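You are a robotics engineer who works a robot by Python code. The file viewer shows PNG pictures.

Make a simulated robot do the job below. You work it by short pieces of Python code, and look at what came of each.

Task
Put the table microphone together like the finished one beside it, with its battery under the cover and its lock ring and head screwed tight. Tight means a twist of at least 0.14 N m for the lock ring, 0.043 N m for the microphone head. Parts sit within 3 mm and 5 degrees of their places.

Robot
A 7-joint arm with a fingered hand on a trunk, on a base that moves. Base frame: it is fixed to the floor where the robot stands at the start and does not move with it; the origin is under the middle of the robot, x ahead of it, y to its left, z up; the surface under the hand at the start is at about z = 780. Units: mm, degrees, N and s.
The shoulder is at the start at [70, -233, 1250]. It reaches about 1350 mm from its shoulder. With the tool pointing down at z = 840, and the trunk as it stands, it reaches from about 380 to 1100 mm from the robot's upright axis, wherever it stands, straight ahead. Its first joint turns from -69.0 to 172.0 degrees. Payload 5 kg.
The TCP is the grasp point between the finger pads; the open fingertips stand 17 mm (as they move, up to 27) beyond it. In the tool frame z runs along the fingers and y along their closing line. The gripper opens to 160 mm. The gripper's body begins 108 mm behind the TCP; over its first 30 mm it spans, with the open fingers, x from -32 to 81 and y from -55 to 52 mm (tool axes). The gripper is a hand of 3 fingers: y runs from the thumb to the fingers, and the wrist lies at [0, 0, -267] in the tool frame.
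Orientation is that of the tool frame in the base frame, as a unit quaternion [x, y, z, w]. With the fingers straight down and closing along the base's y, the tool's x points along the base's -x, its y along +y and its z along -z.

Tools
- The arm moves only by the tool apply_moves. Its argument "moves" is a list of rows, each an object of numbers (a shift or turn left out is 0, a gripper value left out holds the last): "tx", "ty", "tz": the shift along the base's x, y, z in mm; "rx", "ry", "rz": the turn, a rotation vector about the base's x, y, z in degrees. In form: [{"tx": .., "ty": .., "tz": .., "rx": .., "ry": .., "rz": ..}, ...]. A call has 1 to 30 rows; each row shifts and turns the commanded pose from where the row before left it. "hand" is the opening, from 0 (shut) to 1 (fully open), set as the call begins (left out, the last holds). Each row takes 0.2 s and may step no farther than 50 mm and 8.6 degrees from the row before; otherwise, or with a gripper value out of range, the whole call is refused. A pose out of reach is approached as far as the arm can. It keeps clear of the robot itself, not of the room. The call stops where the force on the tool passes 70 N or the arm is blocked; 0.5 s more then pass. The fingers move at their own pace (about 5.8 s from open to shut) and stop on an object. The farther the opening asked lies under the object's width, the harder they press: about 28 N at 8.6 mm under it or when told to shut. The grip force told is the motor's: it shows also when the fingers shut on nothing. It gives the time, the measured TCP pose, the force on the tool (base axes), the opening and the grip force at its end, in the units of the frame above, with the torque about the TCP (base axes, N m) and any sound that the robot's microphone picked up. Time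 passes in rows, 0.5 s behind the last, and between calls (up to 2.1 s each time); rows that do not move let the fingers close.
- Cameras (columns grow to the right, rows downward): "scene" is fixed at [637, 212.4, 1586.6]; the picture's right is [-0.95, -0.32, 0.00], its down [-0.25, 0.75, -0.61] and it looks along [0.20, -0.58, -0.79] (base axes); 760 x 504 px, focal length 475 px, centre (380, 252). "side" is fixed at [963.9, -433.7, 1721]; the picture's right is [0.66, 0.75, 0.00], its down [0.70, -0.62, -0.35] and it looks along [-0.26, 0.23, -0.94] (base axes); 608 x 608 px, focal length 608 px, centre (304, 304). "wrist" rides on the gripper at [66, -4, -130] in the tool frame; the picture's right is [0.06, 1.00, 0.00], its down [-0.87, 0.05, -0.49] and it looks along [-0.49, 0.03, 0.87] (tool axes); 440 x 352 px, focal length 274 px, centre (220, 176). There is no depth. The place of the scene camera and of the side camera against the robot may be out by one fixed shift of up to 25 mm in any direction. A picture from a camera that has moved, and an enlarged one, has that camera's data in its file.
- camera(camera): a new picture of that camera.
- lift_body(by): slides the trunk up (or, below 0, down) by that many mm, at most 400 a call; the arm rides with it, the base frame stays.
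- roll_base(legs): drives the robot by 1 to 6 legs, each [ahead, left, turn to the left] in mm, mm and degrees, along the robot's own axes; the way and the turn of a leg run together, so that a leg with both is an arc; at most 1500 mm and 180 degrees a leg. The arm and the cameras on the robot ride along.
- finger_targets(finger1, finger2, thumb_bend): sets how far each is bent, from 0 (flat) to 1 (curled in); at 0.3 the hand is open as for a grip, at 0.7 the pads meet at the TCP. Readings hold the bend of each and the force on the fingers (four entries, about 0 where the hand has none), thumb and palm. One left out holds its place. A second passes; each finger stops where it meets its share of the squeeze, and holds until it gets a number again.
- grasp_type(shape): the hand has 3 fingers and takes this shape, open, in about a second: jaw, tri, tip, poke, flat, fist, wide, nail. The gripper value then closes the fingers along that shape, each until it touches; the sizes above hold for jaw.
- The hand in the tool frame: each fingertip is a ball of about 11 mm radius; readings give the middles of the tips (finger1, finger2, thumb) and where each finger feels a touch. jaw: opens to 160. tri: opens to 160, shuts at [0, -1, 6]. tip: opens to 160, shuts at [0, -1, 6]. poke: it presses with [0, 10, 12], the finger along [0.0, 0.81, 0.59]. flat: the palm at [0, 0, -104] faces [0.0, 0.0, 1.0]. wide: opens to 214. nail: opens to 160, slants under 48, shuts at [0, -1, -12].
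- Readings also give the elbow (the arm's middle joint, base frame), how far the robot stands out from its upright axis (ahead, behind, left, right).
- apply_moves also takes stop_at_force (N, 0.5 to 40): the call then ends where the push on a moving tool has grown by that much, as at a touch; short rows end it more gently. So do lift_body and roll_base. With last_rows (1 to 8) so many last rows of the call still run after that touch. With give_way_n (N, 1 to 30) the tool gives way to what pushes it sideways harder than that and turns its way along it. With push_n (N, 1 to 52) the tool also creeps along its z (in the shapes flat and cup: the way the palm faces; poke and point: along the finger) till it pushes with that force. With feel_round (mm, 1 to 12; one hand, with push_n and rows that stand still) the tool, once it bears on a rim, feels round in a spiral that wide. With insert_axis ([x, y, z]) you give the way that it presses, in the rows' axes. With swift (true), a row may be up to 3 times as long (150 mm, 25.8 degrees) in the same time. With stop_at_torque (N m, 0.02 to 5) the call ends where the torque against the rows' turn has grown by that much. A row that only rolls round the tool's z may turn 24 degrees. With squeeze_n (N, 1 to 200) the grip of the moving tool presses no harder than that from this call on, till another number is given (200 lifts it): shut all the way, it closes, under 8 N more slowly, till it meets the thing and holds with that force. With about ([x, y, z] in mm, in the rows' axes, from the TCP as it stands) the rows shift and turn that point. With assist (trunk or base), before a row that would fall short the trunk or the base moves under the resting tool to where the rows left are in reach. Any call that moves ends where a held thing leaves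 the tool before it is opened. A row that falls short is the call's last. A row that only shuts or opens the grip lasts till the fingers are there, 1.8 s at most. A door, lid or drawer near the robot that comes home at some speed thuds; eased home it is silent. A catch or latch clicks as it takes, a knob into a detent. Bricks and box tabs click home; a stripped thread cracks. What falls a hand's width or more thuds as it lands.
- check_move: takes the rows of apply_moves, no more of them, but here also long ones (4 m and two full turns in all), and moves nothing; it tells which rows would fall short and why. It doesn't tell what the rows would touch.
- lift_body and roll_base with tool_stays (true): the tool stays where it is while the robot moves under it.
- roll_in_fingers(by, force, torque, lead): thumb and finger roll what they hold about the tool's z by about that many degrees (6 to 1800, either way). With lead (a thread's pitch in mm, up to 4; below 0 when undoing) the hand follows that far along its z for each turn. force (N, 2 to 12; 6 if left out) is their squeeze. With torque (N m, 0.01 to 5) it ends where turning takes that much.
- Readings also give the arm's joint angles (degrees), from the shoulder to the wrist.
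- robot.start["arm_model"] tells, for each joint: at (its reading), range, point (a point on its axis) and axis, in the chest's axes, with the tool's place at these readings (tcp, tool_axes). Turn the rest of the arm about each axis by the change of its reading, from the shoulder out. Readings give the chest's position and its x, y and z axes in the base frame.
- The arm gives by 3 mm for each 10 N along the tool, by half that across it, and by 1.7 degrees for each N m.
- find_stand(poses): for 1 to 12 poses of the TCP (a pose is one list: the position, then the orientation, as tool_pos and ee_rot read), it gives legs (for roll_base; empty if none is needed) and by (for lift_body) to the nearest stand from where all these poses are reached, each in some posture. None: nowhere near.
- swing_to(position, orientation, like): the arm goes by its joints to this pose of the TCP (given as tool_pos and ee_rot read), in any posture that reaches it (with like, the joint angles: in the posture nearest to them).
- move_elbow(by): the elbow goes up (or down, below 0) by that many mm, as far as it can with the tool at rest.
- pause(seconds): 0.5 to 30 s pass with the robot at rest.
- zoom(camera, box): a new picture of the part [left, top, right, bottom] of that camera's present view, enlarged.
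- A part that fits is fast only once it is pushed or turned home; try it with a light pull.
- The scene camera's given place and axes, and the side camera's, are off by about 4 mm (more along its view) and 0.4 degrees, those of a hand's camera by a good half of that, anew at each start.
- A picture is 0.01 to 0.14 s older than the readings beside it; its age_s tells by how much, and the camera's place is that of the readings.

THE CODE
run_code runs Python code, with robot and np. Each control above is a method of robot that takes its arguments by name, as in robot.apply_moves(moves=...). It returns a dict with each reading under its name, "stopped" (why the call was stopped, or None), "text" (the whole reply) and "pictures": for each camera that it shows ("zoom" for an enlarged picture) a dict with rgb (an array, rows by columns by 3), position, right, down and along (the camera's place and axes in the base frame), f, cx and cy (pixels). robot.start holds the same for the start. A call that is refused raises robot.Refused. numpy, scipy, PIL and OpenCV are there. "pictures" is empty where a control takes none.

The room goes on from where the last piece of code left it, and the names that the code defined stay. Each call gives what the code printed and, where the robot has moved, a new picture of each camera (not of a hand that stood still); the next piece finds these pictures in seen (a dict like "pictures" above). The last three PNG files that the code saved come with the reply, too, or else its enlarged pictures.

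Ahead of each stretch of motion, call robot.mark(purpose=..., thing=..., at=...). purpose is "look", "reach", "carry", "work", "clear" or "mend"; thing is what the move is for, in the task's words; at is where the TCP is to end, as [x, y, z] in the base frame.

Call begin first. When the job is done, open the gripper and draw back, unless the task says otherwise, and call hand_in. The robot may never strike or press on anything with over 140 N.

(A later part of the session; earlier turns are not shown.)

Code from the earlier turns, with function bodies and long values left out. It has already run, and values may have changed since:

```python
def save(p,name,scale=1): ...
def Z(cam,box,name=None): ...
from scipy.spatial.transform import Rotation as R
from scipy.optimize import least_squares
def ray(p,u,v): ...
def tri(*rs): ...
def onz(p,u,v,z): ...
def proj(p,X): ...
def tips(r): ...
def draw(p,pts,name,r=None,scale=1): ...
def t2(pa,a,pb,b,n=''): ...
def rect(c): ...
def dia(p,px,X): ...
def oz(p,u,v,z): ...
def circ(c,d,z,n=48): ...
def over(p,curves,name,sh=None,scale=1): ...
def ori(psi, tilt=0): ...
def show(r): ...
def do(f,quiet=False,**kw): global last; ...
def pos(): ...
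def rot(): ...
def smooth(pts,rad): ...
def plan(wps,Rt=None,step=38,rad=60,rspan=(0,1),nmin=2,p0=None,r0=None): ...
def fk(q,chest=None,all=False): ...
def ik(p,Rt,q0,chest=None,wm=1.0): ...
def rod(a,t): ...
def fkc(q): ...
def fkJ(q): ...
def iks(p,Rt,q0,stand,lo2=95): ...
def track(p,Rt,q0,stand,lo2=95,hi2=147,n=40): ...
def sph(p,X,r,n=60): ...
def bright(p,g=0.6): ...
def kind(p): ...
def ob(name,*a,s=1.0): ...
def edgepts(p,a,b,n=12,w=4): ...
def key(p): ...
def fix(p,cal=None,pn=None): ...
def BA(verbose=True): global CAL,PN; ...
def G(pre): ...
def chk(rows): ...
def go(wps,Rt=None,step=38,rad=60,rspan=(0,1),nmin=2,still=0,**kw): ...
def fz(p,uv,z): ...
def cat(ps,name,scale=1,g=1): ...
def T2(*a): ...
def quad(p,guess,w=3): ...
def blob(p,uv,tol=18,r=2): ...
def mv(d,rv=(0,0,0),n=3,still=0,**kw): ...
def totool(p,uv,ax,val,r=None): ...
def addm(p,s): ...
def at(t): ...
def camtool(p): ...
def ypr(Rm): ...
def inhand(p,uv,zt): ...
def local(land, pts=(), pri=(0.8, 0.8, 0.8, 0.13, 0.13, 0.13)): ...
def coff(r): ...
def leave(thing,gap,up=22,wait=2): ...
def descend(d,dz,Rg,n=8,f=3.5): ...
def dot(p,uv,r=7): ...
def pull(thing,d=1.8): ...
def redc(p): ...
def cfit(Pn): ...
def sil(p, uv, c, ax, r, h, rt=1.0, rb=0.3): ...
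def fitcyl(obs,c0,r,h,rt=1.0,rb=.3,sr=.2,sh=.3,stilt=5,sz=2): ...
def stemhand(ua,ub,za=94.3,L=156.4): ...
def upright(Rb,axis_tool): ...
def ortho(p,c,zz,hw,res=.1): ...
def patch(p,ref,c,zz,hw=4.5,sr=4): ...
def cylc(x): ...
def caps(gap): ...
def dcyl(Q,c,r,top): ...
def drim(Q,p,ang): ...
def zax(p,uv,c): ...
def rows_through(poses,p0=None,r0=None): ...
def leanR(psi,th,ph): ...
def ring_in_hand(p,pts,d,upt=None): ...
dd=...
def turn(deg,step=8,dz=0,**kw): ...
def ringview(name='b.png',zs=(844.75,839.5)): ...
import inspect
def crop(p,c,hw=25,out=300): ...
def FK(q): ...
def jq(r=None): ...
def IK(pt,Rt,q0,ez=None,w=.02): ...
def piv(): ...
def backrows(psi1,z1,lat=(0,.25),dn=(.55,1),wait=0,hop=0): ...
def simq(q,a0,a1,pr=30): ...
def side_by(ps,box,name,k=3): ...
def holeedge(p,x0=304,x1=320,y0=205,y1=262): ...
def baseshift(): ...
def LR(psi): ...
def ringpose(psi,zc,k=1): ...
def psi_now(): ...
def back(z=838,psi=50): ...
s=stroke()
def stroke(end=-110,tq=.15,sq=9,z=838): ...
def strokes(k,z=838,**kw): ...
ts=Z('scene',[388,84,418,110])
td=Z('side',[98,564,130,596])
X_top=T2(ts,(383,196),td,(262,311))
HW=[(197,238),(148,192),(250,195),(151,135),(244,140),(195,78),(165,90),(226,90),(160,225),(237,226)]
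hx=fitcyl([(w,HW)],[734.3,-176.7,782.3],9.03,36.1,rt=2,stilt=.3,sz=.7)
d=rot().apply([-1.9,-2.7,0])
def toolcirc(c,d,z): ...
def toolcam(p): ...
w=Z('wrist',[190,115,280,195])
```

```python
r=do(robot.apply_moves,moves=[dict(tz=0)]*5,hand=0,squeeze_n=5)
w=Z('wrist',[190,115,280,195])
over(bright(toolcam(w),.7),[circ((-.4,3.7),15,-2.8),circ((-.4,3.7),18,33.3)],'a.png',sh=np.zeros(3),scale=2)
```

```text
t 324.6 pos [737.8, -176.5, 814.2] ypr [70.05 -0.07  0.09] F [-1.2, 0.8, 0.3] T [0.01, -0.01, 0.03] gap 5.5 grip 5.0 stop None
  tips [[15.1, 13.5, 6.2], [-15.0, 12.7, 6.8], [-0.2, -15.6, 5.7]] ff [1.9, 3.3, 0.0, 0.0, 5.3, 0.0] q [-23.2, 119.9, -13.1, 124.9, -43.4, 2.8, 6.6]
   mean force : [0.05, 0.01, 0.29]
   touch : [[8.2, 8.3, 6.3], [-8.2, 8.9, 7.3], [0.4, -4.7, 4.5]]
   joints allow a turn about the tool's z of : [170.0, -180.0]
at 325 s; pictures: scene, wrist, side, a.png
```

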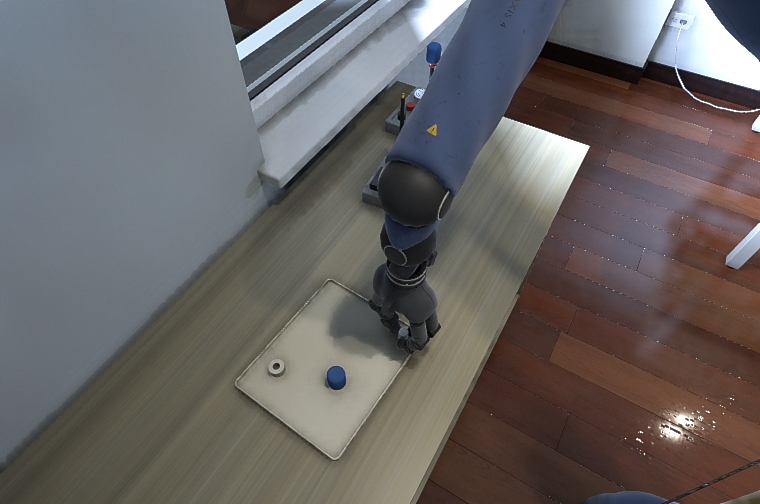

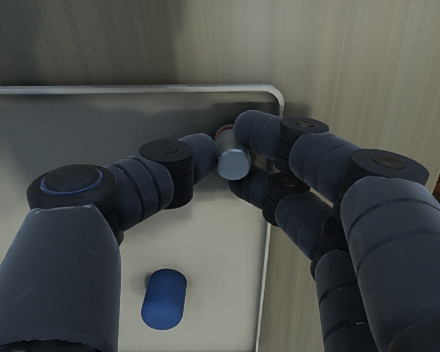

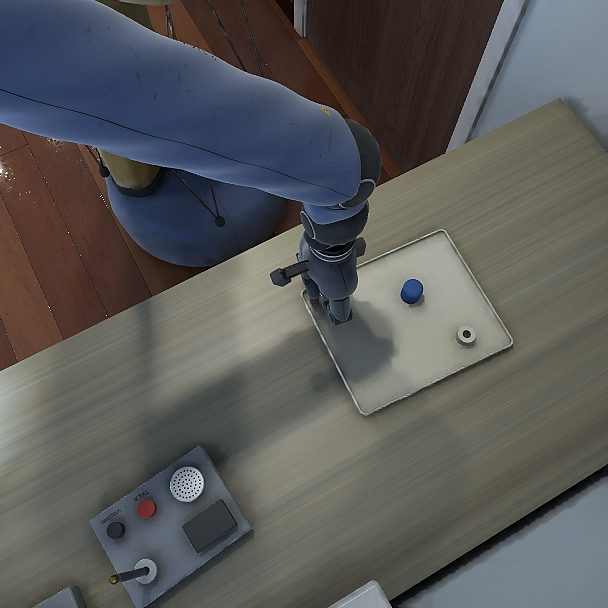

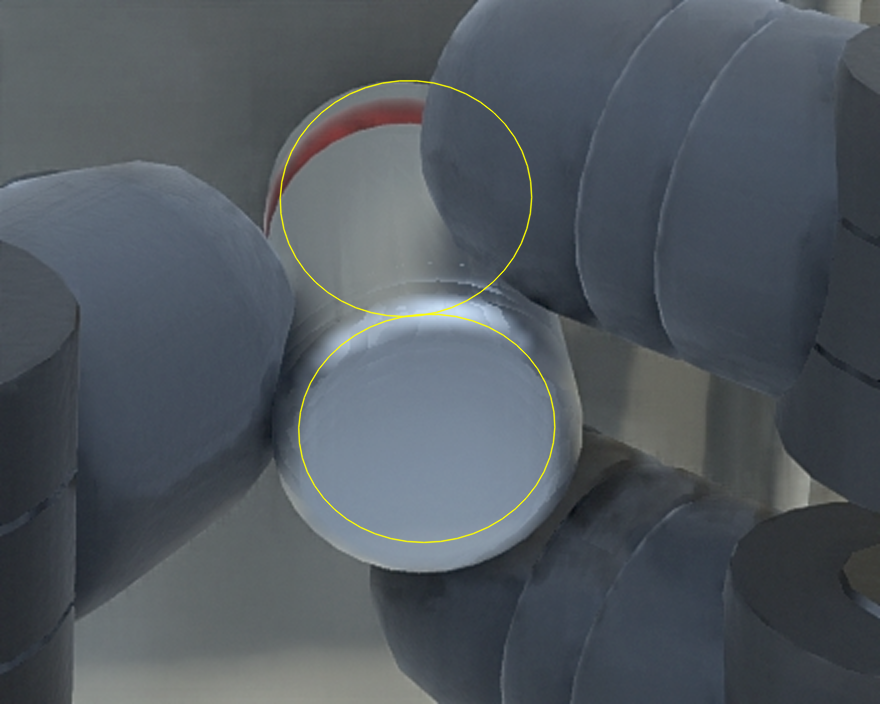

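```python
Rh=ori(135);HB=np.array([0,3.1,33.]);pt=X_top+[0,0,7]-Rh.apply(HB)
robot.mark(purpose='carry',thing='microphone head',at=[float(v) for v in pt-[0,0,12]])
p0=np.array([739.2,-176.9,815.]);rows=plan([p0+[0,0,110],pt+[-25,75,32],pt+[0,0,22],pt],Rh,step=36,rad=55,rspan=(.1,.9),p0=p0);chk(rows);print(len(rows))
r=do(robot.apply_moves,moves=rows)
def headview():
    global w,s,dd
    w=Z('wrist',[190,95,290,195]);s=Z('scene',[380,70,426,106]);dd=Z('side',[88,556,136,604])
    over(bright(toolcam(w),.7),[circ((-.4,3.7),15,-2.8),circ((-.4,3.7),18,33.3)],'a.png',sh=np.zeros(3),scale=2);save(bright(s,.7),'b.png');save(bright(dd,.7),'c.png')
headview()
```

```text
20
t 329.0 pos [881.5, -621.9, 1032.7] ypr [134.82   0.     0.  ] F [0.5, 0.4, -0.1] T [-0.02, 0.02, -0.01] gap 5.9 grip 4.7 stop None
  tips [[15.1, 13.5, 6.2], [-14.5, 12.4, 5.4], [-0.2, -15.6, 5.7]] ff [2.0, 3.8, 0.0, 0.1, 5.6, 0.0] q [-2.8, 132.8, -58.4, 87.0, -29.1, 45.1, -96.5]
   touch : [[7.5, 8.2, 6.1], [-8.0, 8.2, 5.7], [-0.4, -4.8, 4.9]]
   joints allow a turn about the tool's z of : [290.0, -130.0]
at 329 s; pictures: scene, wrist, side, a.png, b.png, c.png
```

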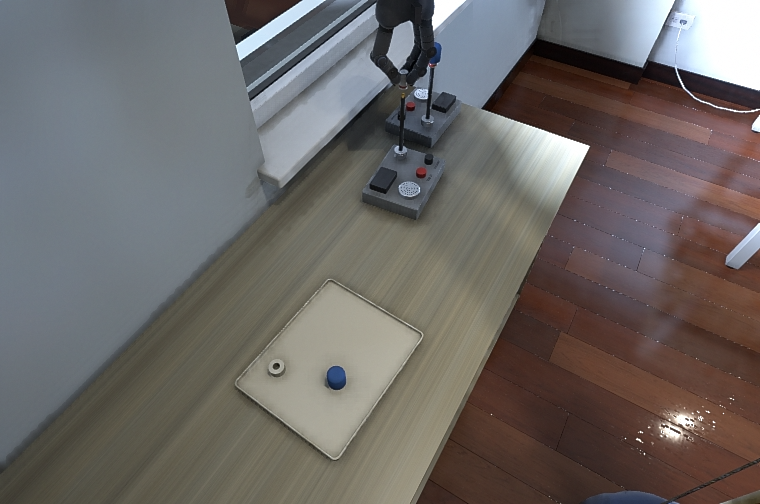

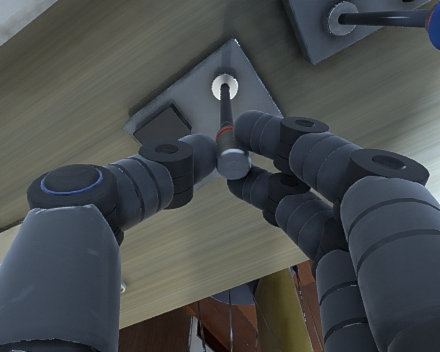

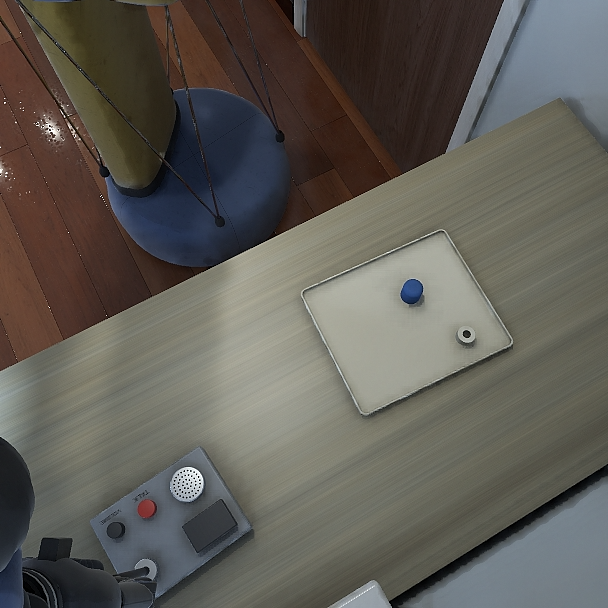

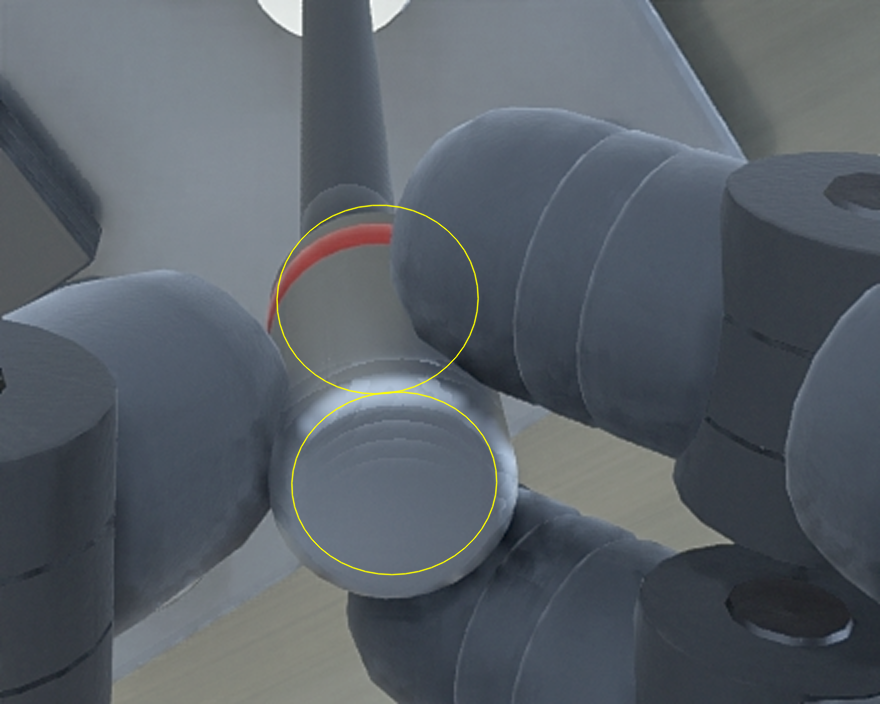

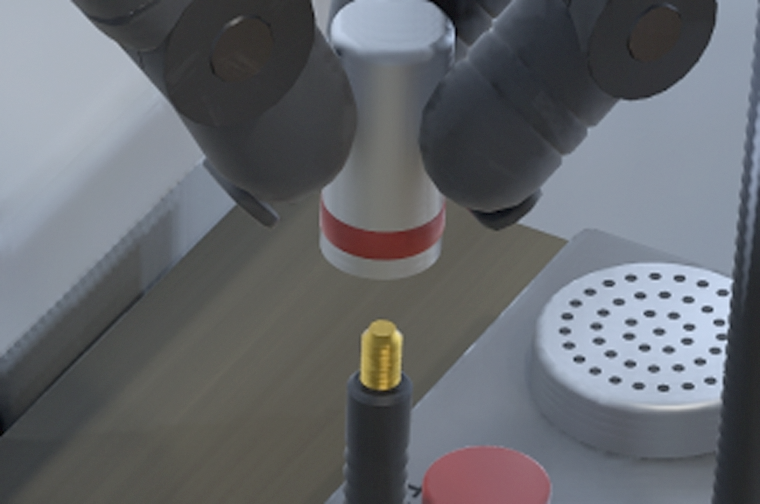

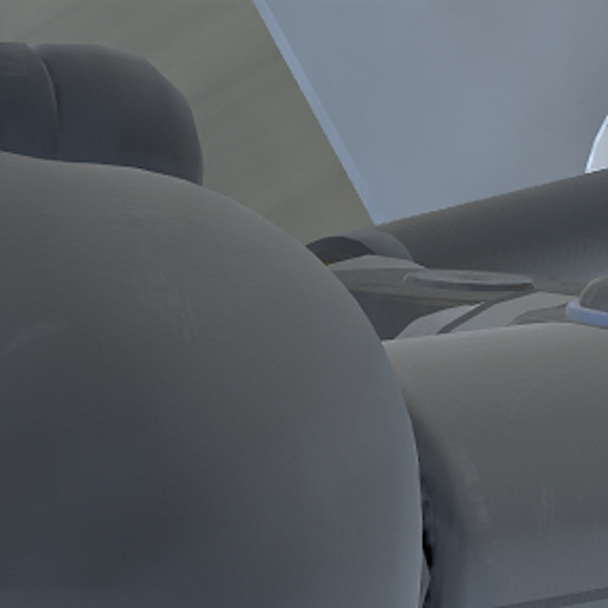

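```python
def oncyl(p,uv,c,r):
    o,d=ray(fix(p),*uv);a=d[:2]@d[:2];b=(o[:2]-c[:2])@d[:2];cc=((o[:2]-c[:2])**2).sum()-r*r;t=(-b-np.sqrt(b*b-a*cc))/a;return o+t*d
print('collar low',oncyl(td,(416,272),X_top,5.05),'chamfer',oncyl(td,(380,283),X_top,5.05),'shoulder',oncyl(td,(345,290),X_top,3.1),oncyl(ts,(381,268),X_top,3.1))
w=Z('wrist',[200,105,270,185]);s=Z('scene',[382,66,426,100]);cat([w],'a.png',g=.6,scale=2);save(bright(s,.8),'b.png')
wr=Z('wrist',[195,62,255,110]);cat([wr],'c.png',g=1,scale=2)
```

```text
collar low [ 881.1  -616.69  974.02] chamfer [ 881.14 -616.72  982.76] shoulder [ 880.12 -618.38  984.24] [ 877.47 -618.15  984.43]
at 329 s; pictures: a.png, b.png, c.png
```

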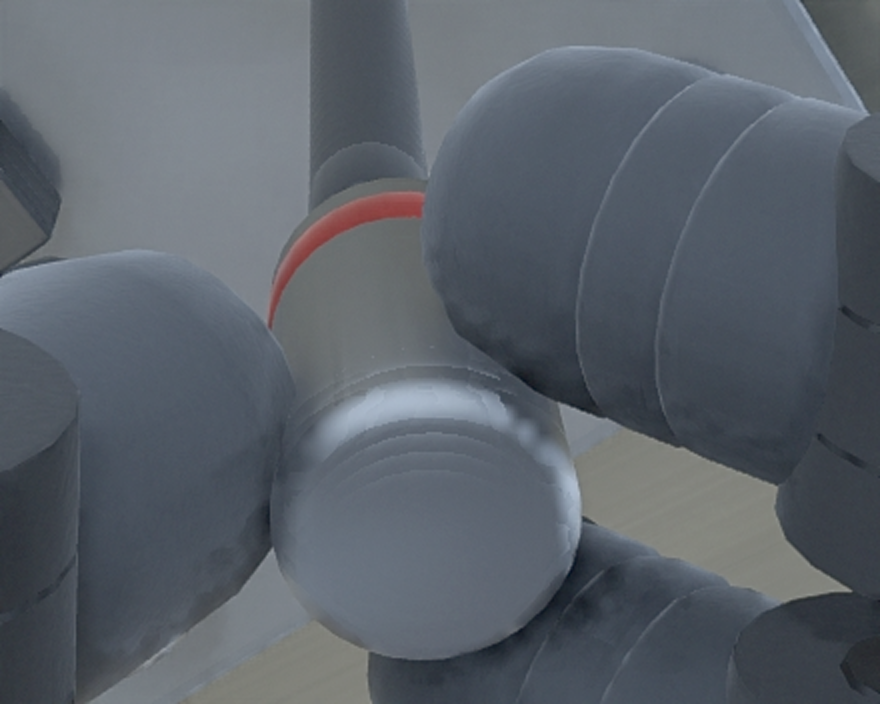

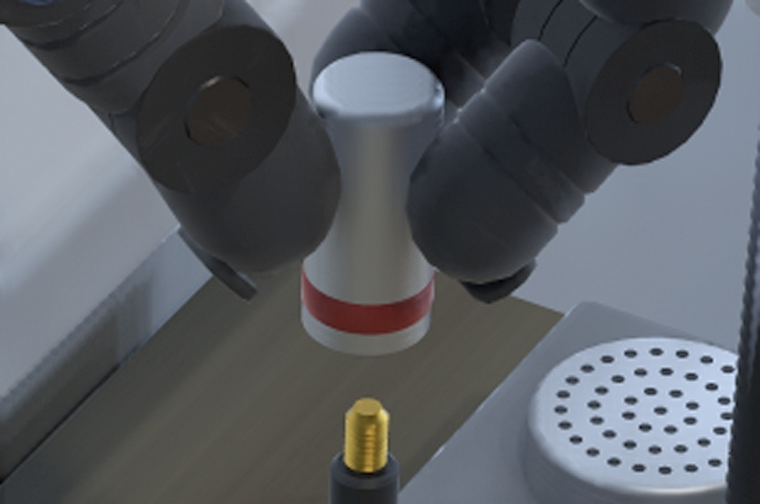

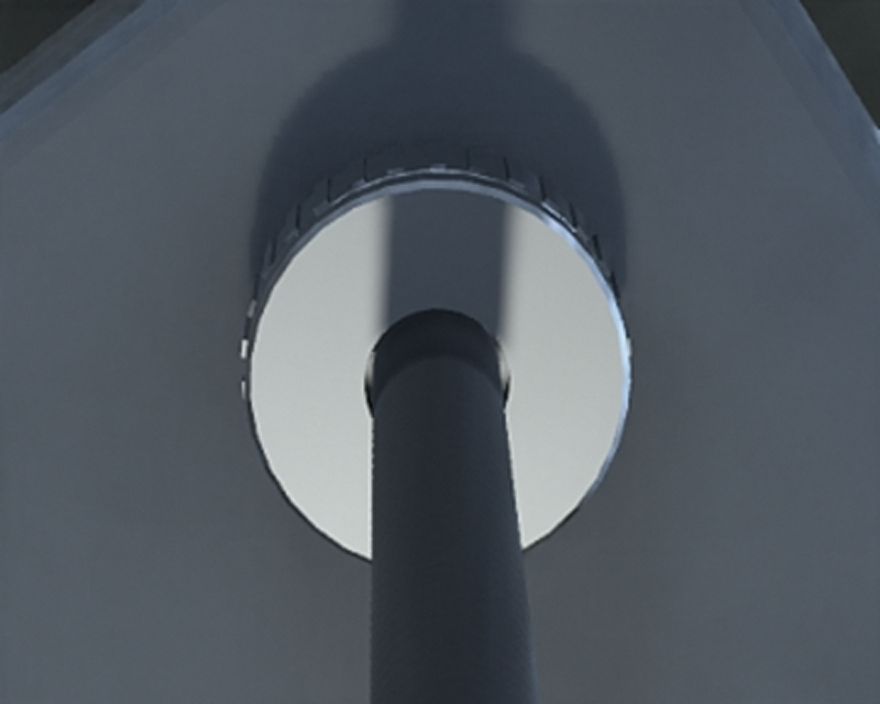

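```python
UP=np.array([-.0025,.0055,1.])
def axpt(z): return X_top+UP*(z-X_top[2])
def jointfit(w,Wp,s,Sp,collar,land,c0,r,h,rt,rb=.3,sr=.1):
    k=key(w);Fs=fix(s)
    def f(x):
        Fw=fix(w,pn={k:x[5:11]});ax=np.r_[np.tan(np.radians(x[3:5])),1];ax/=np.linalg.norm(ax)
        res=[sil(Fw,uv,x[:3],ax,x[11],h,rt,rb)/.1 for uv in Wp]+[sil(Fs,uv,x[:3],ax,x[11],h,rt,rb)/.15 for uv in Sp]
        res+=[(np.linalg.norm((onz(Fw,uv[0],uv[1],974.2)-axpt(974.2))[:2])-5.05)/.15 for uv in collar]
        for p,uv,Xw in land: res+=list((onz(fix(p,pn={key(p):x[5:11]}),uv[0],uv[1],Xw[2])-Xw)[:2]/.5)
        return np.r_[res,x[5:11]/np.array([1.5,1.5,1.5,.2,.2,.2]),(x[11]-r)/sr]
    x0=np.r_[c0,np.zeros(8),r];so=least_squares(lambda y:f(x0+y-1),np.ones(12),diff_step=1e-2);x=x0+so.x-1
    print('bottom',x[:3],'off axis',(x[:3]-axpt(x[2]))[:2],'lean',x[3:5]-np.degrees(UP[:2]),'pn',x[5:11],'r',x[11],'\nres',so.fun);return x
h2=lambda L:[(u/2,v/2) for u,v in L]
print(fz(s,(367.5,407),993.2),X_top)
hx=jointfit(w,h2([(395,178),(340,191),(300,222),(275,265),(271,510),(430,660),(582,515),(320,620),(545,610)]),s,[(378,52),(313,92),(445,98),(301,315),(431,320),(365,355),(325,346),(405,348),(335,62),(425,65)],h2([(370,143),(335,155),(405,154),(316,180),(422,175)]),[(wr,(437.5/2,378/2),axpt(841.2))],X_top+[0,0,12],9.05,36.1,2)
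```

```text
[ 878.55 -621.25  993.2 ] [ 878.56 -621.06  993.18]
bottom [ 880.41 -624.76 1004.78] off axis [ 1.89 -3.76] lean [-0.53 -1.33] pn [ 1.55  0.57 -2.72  0.09 -0.11 -0.06] r 9.09587191003004 
res [-0.3   0.62  0.32  0.23  0.12  0.41 -1.46 -1.13  0.63  0.73 -0.5  -0.01 -0.23  1.04  0.24  0.54 -0.03  0.04  0.59  0.42 -0.59  0.32 -1.88 -0.63  0.54  0.27
  1.03  0.38 -1.82  0.46 -0.54 -0.32  0.46]
at 329 s; pictures: none, as the robot has not moved
```

```python
ab=[float(v) for v in rot().apply(HB)]
r=mv((-1.85,3.7,-9.3),rv=(-1.2,.5,0),n=3,about=ab)
w=Z('wrist',[200,105,270,185]);s=Z('scene',[382,66,426,100]);cat([w],'a.png',g=.6,scale=2);save(bright(s,.8),'b.png')
wr=Z('wrist',[195,62,255,110]);cat([wr],'c.png',g=1,scale=2)
```

```text
t 329.9 pos [880.0, -617.6, 1023.5] ypr [134.83   0.5    0.91] F [-0.2, -0.3, 0.5] T [-0.03, 0.0, -0.04] gap 5.9 grip 4.6 stop None
  tips [[15.1, 13.5, 6.2], [-14.5, 12.4, 5.4], [-0.2, -15.6, 5.7]] ff [2.1, 3.8, 0.0, 0.0, 5.4, 0.0] q [-3.5, 132.8, -57.8, 88.1, -29.3, 43.3, -96.0]
   touch : [[8.4, 8.6, 6.3], [-8.3, 7.9, 6.0], [-0.1, -5.5, 5.1]]
   joints allow a turn about the tool's z of : [290.0, -130.0]
at 330 s; pictures: scene, wrist, side, a.png, b.png, c.png
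```

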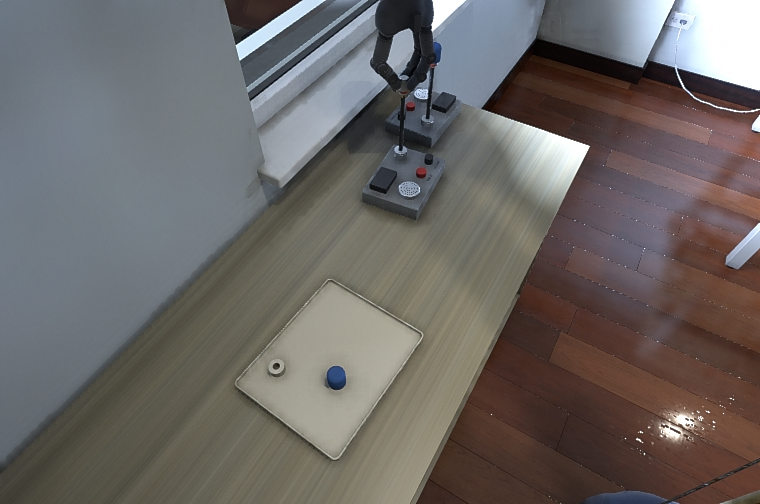

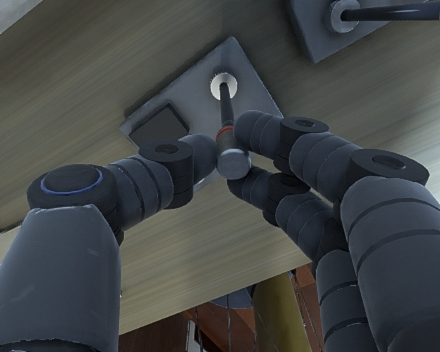

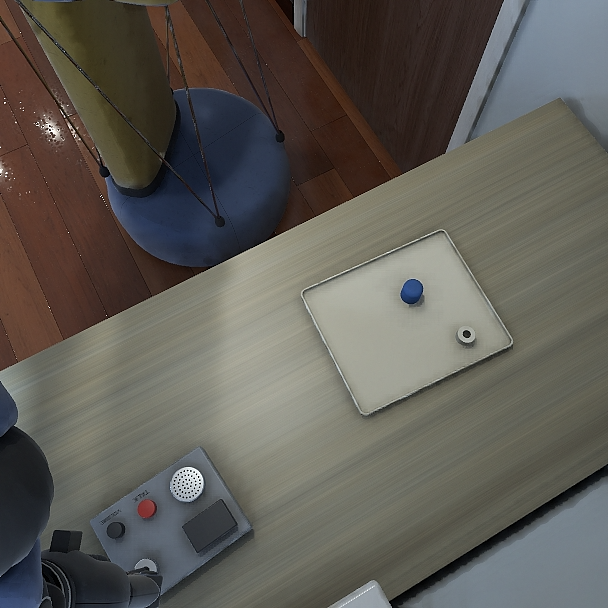

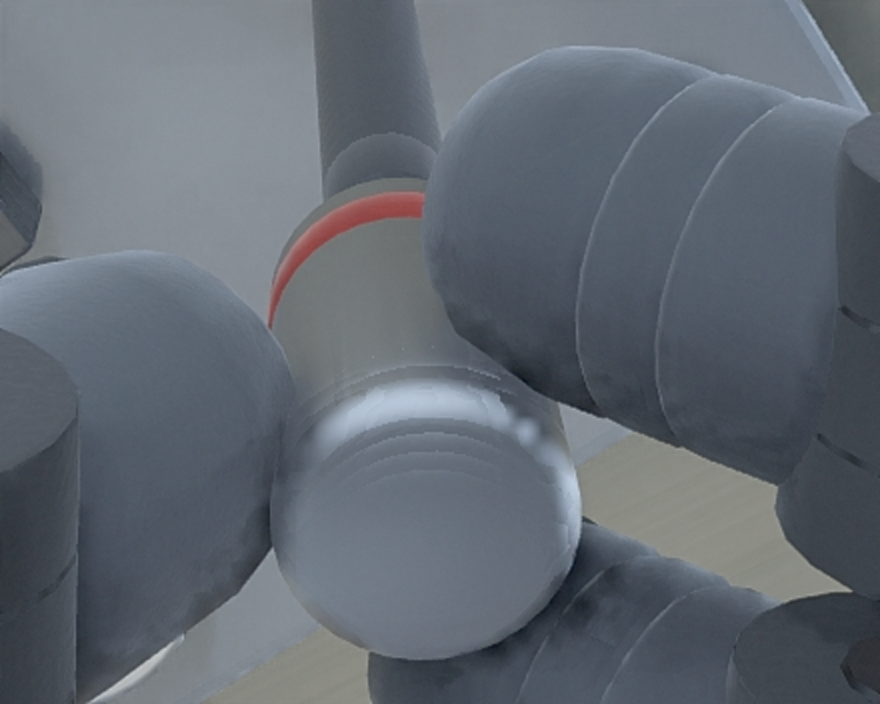

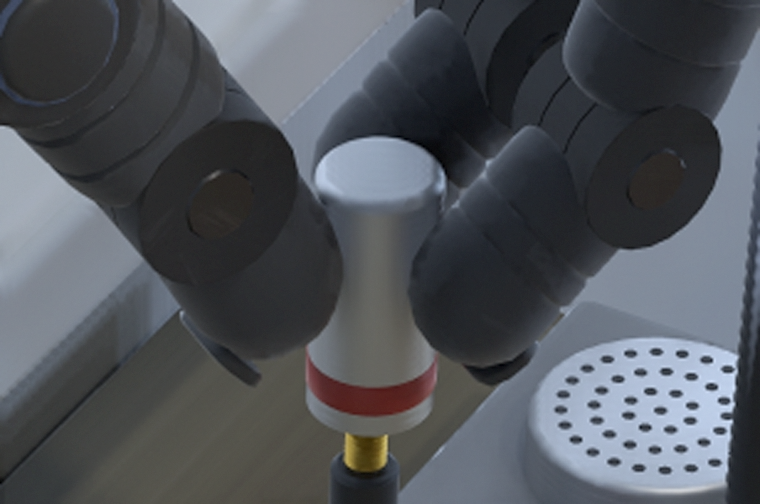

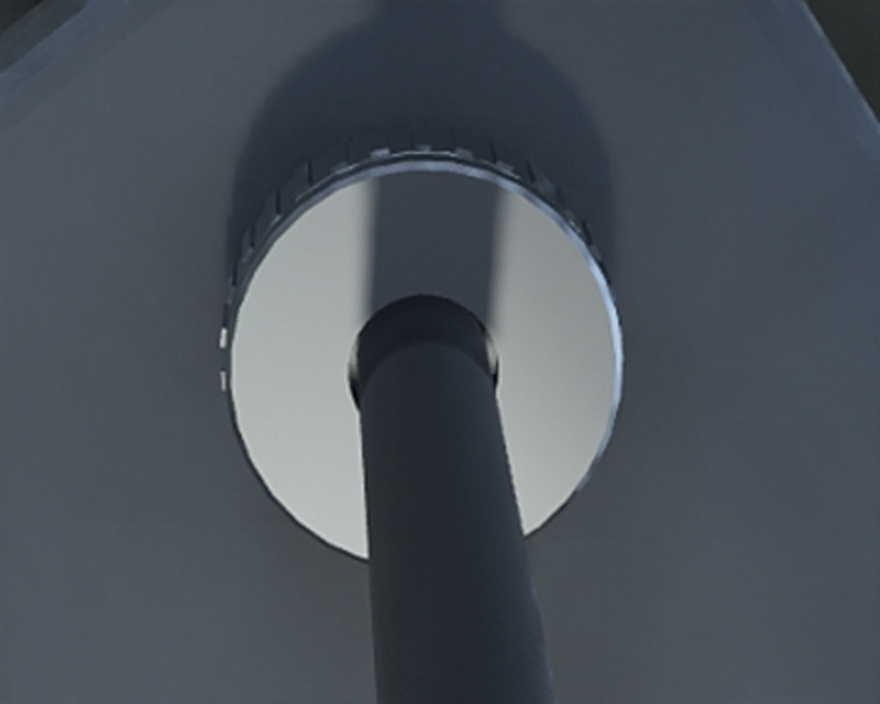

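```python
WP=h2([(395,178),(340,191),(300,222),(275,265),(271,510),(430,660),(582,515),(320,620),(545,610)])
hx=jointfit(w,WP,s,[(380,137),(315,177),(447,183),(305.5,396),(435,401),(370,436),(329,427),(410,429),(337,147),(427,150)],h2([(385,133),(350,145),(420,143),(329,171),(435,156)]),[(wr,(424/2,366/2),axpt(841.2))],X_top+[0,0,2.5],9.05,36.1,2)
```

```text
bottom [ 878.17 -620.88  994.85] off axis [-0.38  0.17] lean [-0.23 -0.28] pn [ 0.79  0.21 -2.16  0.02 -0.07 -0.06] r 9.11470279174038 
res [-0.25  0.59  0.24  0.09  0.07  0.46 -1.44 -1.14  0.69  0.5  -0.22  0.14 -0.07  0.84 -0.04  0.45  0.42  0.38  0.4   0.38 -0.32 -0.05 -1.31 -0.21  0.29  0.08
  0.53  0.14 -1.44  0.12 -0.34 -0.3   0.65]
at 330 s; pictures: none, as the robot has not moved
```

```python
robot.mark(purpose='carry',thing='microphone head',at=[float(v) for v in pos()+[.4,-.1,-7]])
r=do(robot.apply_moves,moves=[dict(tx=.4,ty=-.1,tz=-.8)]+[dict(tz=-1.)]*10,stop_at_force=1.8)
w=Z('wrist',[200,105,270,185]);s=Z('scene',[382,66,426,100]);cat([w],'a.png',g=.6,scale=2);save(bright(s,.8),'b.png')
```

```text
t 332.2 pos [880.5, -617.5, 1016.5] ypr [134.83   0.5    0.91] F [0.7, -1.4, 0.8] T [-0.01, 0.0, 0.02] gap 5.9 grip 4.9 stop stopped in row 9: the force on the tool changed by as much as was asked; the commanded pose now lies on the row's line, as far along as the tool got
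  tips [[15.1, 13.5, 6.2], [-14.5, 12.4, 5.4], [-0.2, -15.6, 5.7]] ff [2.8, 3.6, 0.0, 0.1, 5.1, 0.1] q [-3.7, 132.3, -57.8, 88.1, -29.2, 42.8, -95.8]
   touch : [[8.0, 7.5, 5.6], [-8.3, 7.0, 5.4], [0.0, -5.6, 4.6]]
   joints allow a turn about the tool's z of : [290.0, -130.0]
   stopped in row 9 : the force on the tool changed by as much as was asked; the commanded pose now lies on the row's line, as far along as the tool got
at 332 s; pictures: scene, wrist, side, a.png, b.png
```

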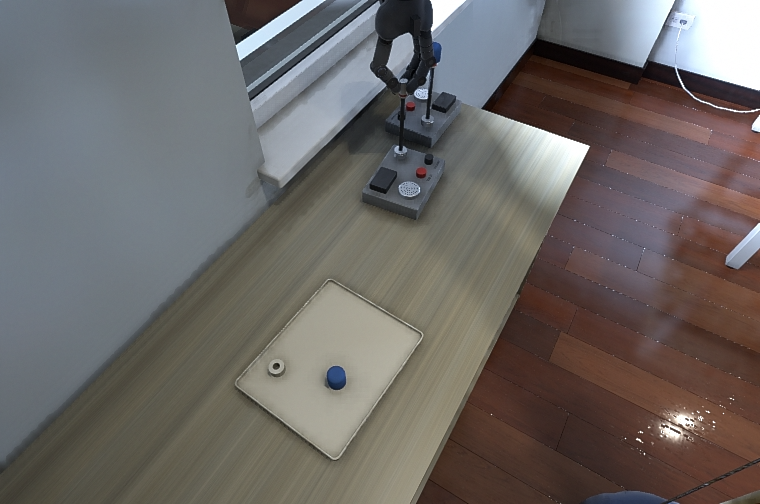

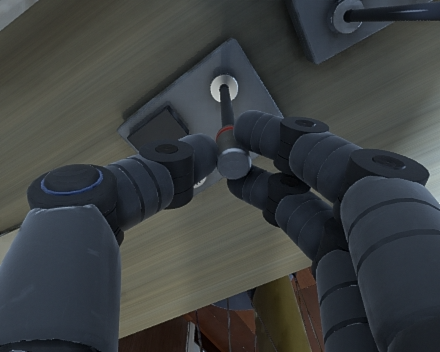

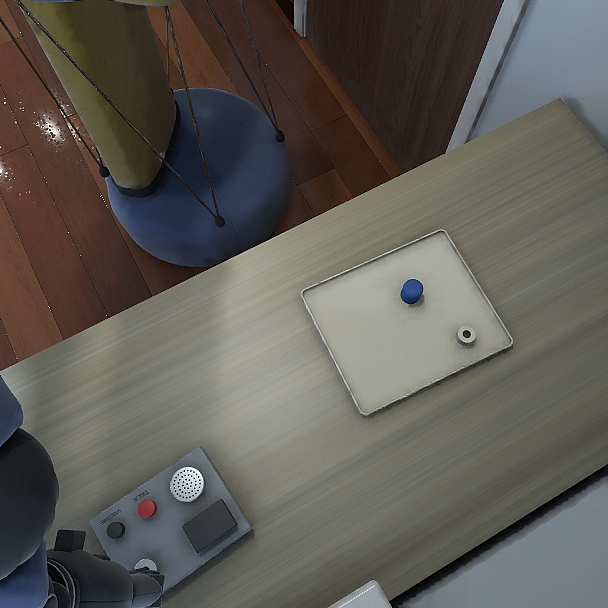

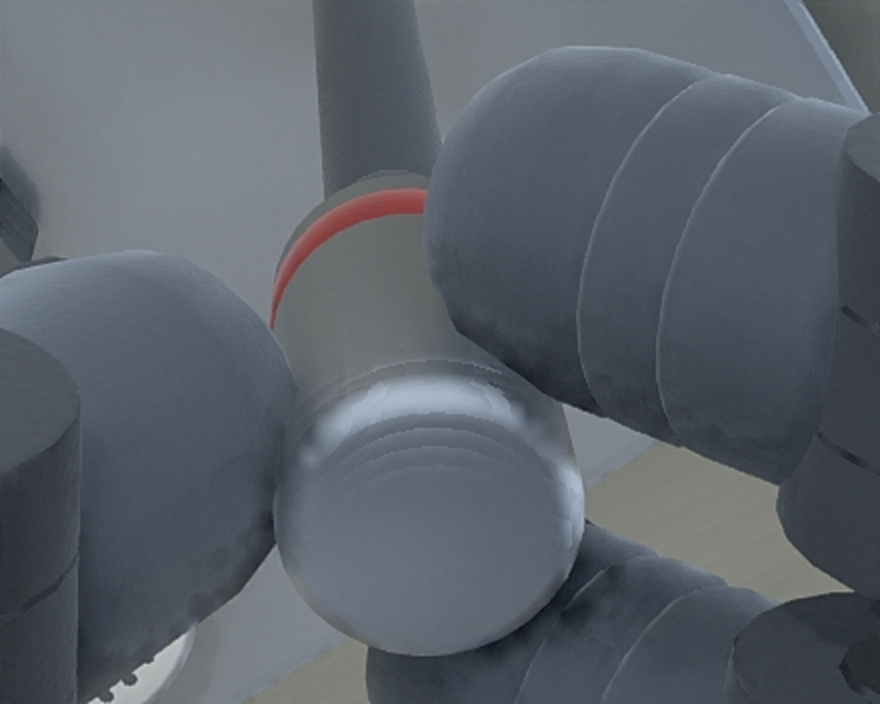

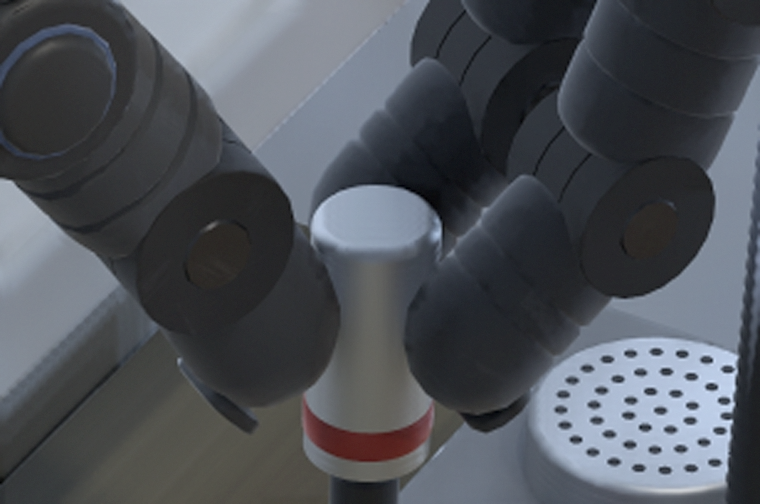

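```python
HO=np.array([-.1,3.7,6.])
SB=[388,72,420,102]
sh0=Z('scene',SB)
robot.mark(purpose='work',thing='microphone head',at=[float(v) for v in pos()+rot().apply(HO)-ori(-115).apply(HO)-[0,0,.7]])
rows=[dict(rz=-250/30)]*30
r=do(robot.apply_moves,moves=rows,about=[float(v) for v in rot().apply(HO)],give_way_n=1.5,push_n=1.5,stop_at_torque=.05)
w=Z('wrist',[200,105,270,185]);sh1=Z('scene',SB);cat([w],'a.png',g=.6,scale=2);cat([sh0,sh1],'b.png',g=.8);print(baseshift())
```

```text
t 338.7 pos [874.6, -619.2, 1014.9] ypr [-114.91    0.37    0.91] F [-0.7, 0.8, 1.8] T [0.0, 0.0, 0.04] gap 5.0 grip 5.3 stop None
  tips [[15.1, 13.5, 6.2], [-15.2, 12.0, 7.2], [-0.2, -15.6, 5.7]] ff [3.5, 4.7, 0.0, 0.0, 5.7, 0.1] q [38.4, 114.0, -52.1, 81.6, -80.6, 19.3, 128.7]
   touch : [[7.2, 7.5, 5.9], [-8.0, 8.1, 6.8], [-0.2, -4.6, 5.3]]
   joints allow a turn about the tool's z of : [40.0, -360.0]
(array([0., 0.]), 0.99)
at 339 s; pictures: scene, wrist, side, a.png, b.png
```

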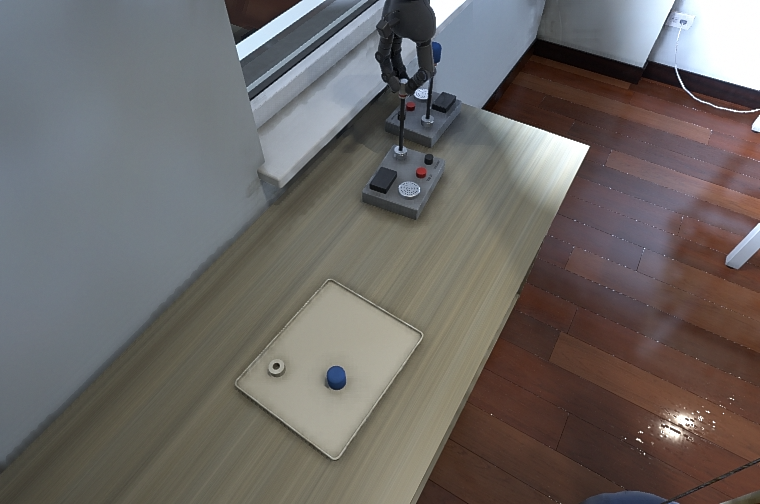

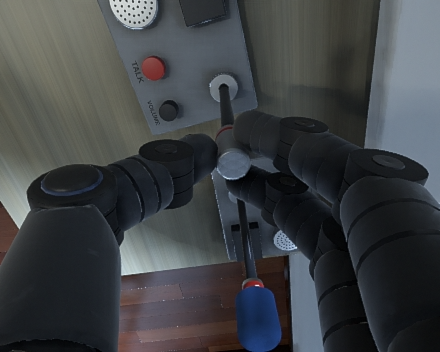

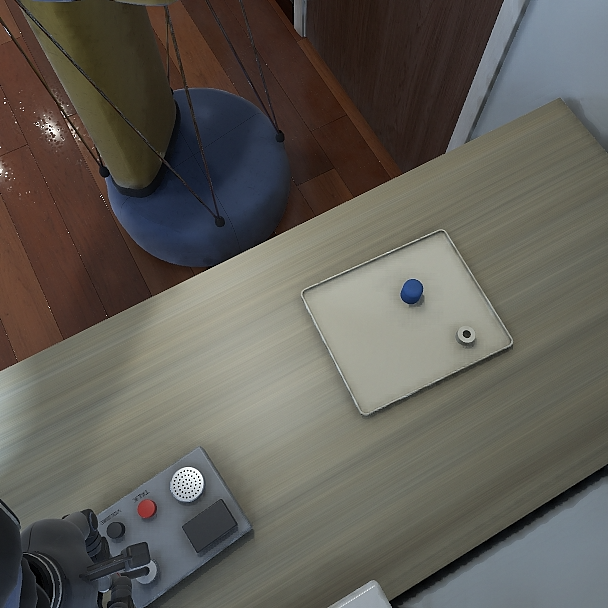

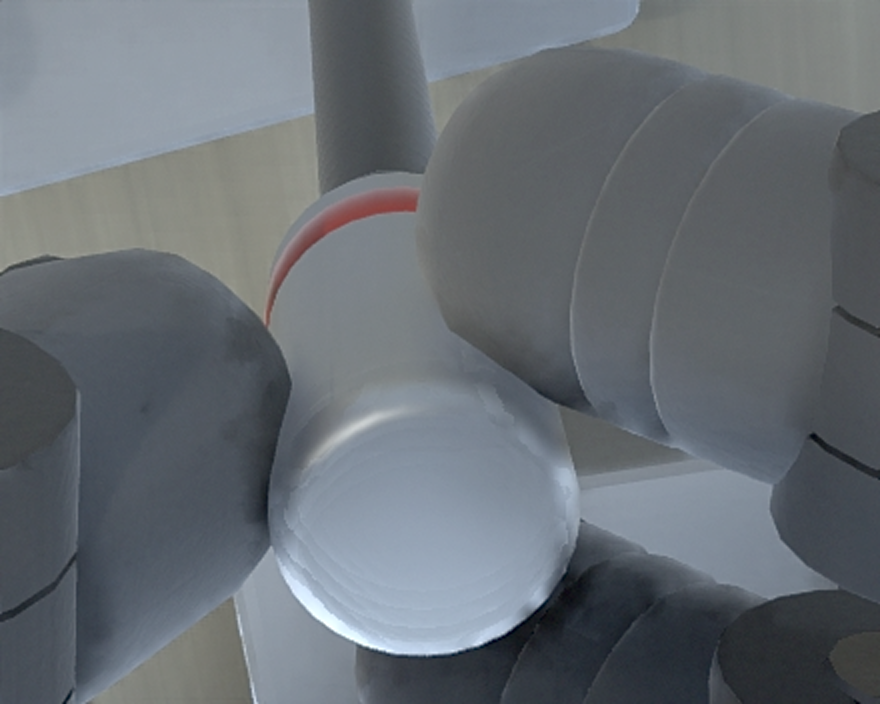

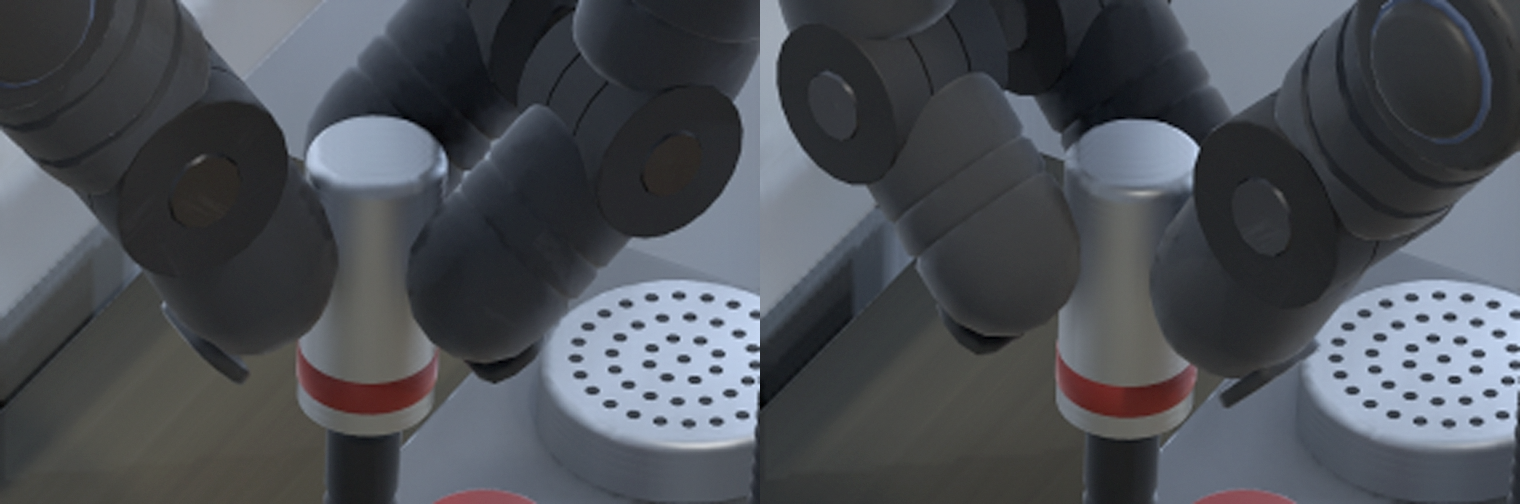

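```python
def yaw(): return ypr(rot())[0] if len(inspect.signature(ypr).parameters) else ypr()[0]
def simturn(q,deg,n=25):
    p,Rq,_=FK(q);c=p+Rq.apply(HO);out=[]
    for a in np.linspace(0,deg,n+1)[1:]:
        Rt=R.from_euler('z',a,degrees=True)*Rq;q,_=IK(c-Rt.apply(HO),Rt,q);out.append(q)
    return np.array(out)
qs=simturn(jq(),295);print(np.round(qs[::4]));q2=simturn(qs[-1],-250);print(np.round(q2[-1]))
def hback(deg,dz=-.4,d=(0,0)):
    n=int(np.ceil(deg/13))+2;wt=np.minimum(1,np.minimum(np.arange(n)+.7,n-np.arange(n)-.3)/2.4);wt/=wt.sum()
    rows=[dict(tz=0)]*2+[dict(rz=float(deg*f),tz=float(dz*f),tx=float(d[0]*f),ty=float(d[1]*f)) for f in wt]
    pe=pos()+rot().apply(HO)-(R.from_euler('z',deg,degrees=True)*rot()).apply(HO)
    robot.mark(purpose='reach',thing='microphone head',at=[float(v) for v in pe])
    return do(robot.apply_moves,moves=rows,about=[float(v) for v in rot().apply(HO)],hand=21/160,swift=True)
assert np.abs(qs[:,6]).max()<160 and qs[:,1].max()<143
r=hback(295,0)
w=Z('wrist',[190,115,280,195]);over(bright(toolcam(w),.7),[circ((-.2,3.7),15,-2.8),circ((-.2,3.7),18,33.3)],'a.png',sh=np.zeros(3),scale=2);sh2=Z('scene',SB);cat([sh1,sh2],'b.png',g=.8)
```

```text
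[[  37.  115.  -52.   82.  -79.   20.  117.]
 [  30.  117.  -52.   82.  -74.   26.   71.]
 [  21.  119.  -51.   81.  -67.   32.   26.]
 [  11.  123.  -52.   82.  -57.   38.  -16.]
 [   3.  128.  -54.   85.  -44.   42.  -56.]
 [  -5.  132.  -57.   87.  -29.   44.  -94.]
 [ -11.  136.  -62.   90.  -13.   44. -132.]]
[ 31. 116. -52.  82. -75.  25.  85.]
t 345.4 pos [879.2, -617.6, 1014.7] ypr [-180.      0.23    1.26] F [-0.7, 1.2, 0.0] T [-0.02, 0.01, -0.03] gap 20.0 grip 0.1 stop None
  tips [[15.7, 21.1, 5.7], [-14.7, 21.4, 7.3], [0.2, -22.4, 5.3]] ff [0.0, 0.1, 0.1, 0.0, 0.0, 0.1] q [-13.1, 136.8, -63.5, 89.8, -8.9, 44.2, -129.7]
   joints allow a turn about the tool's z of : [340.0, -90.0]
at 345 s; pictures: scene, wrist, side, a.png, b.png
```

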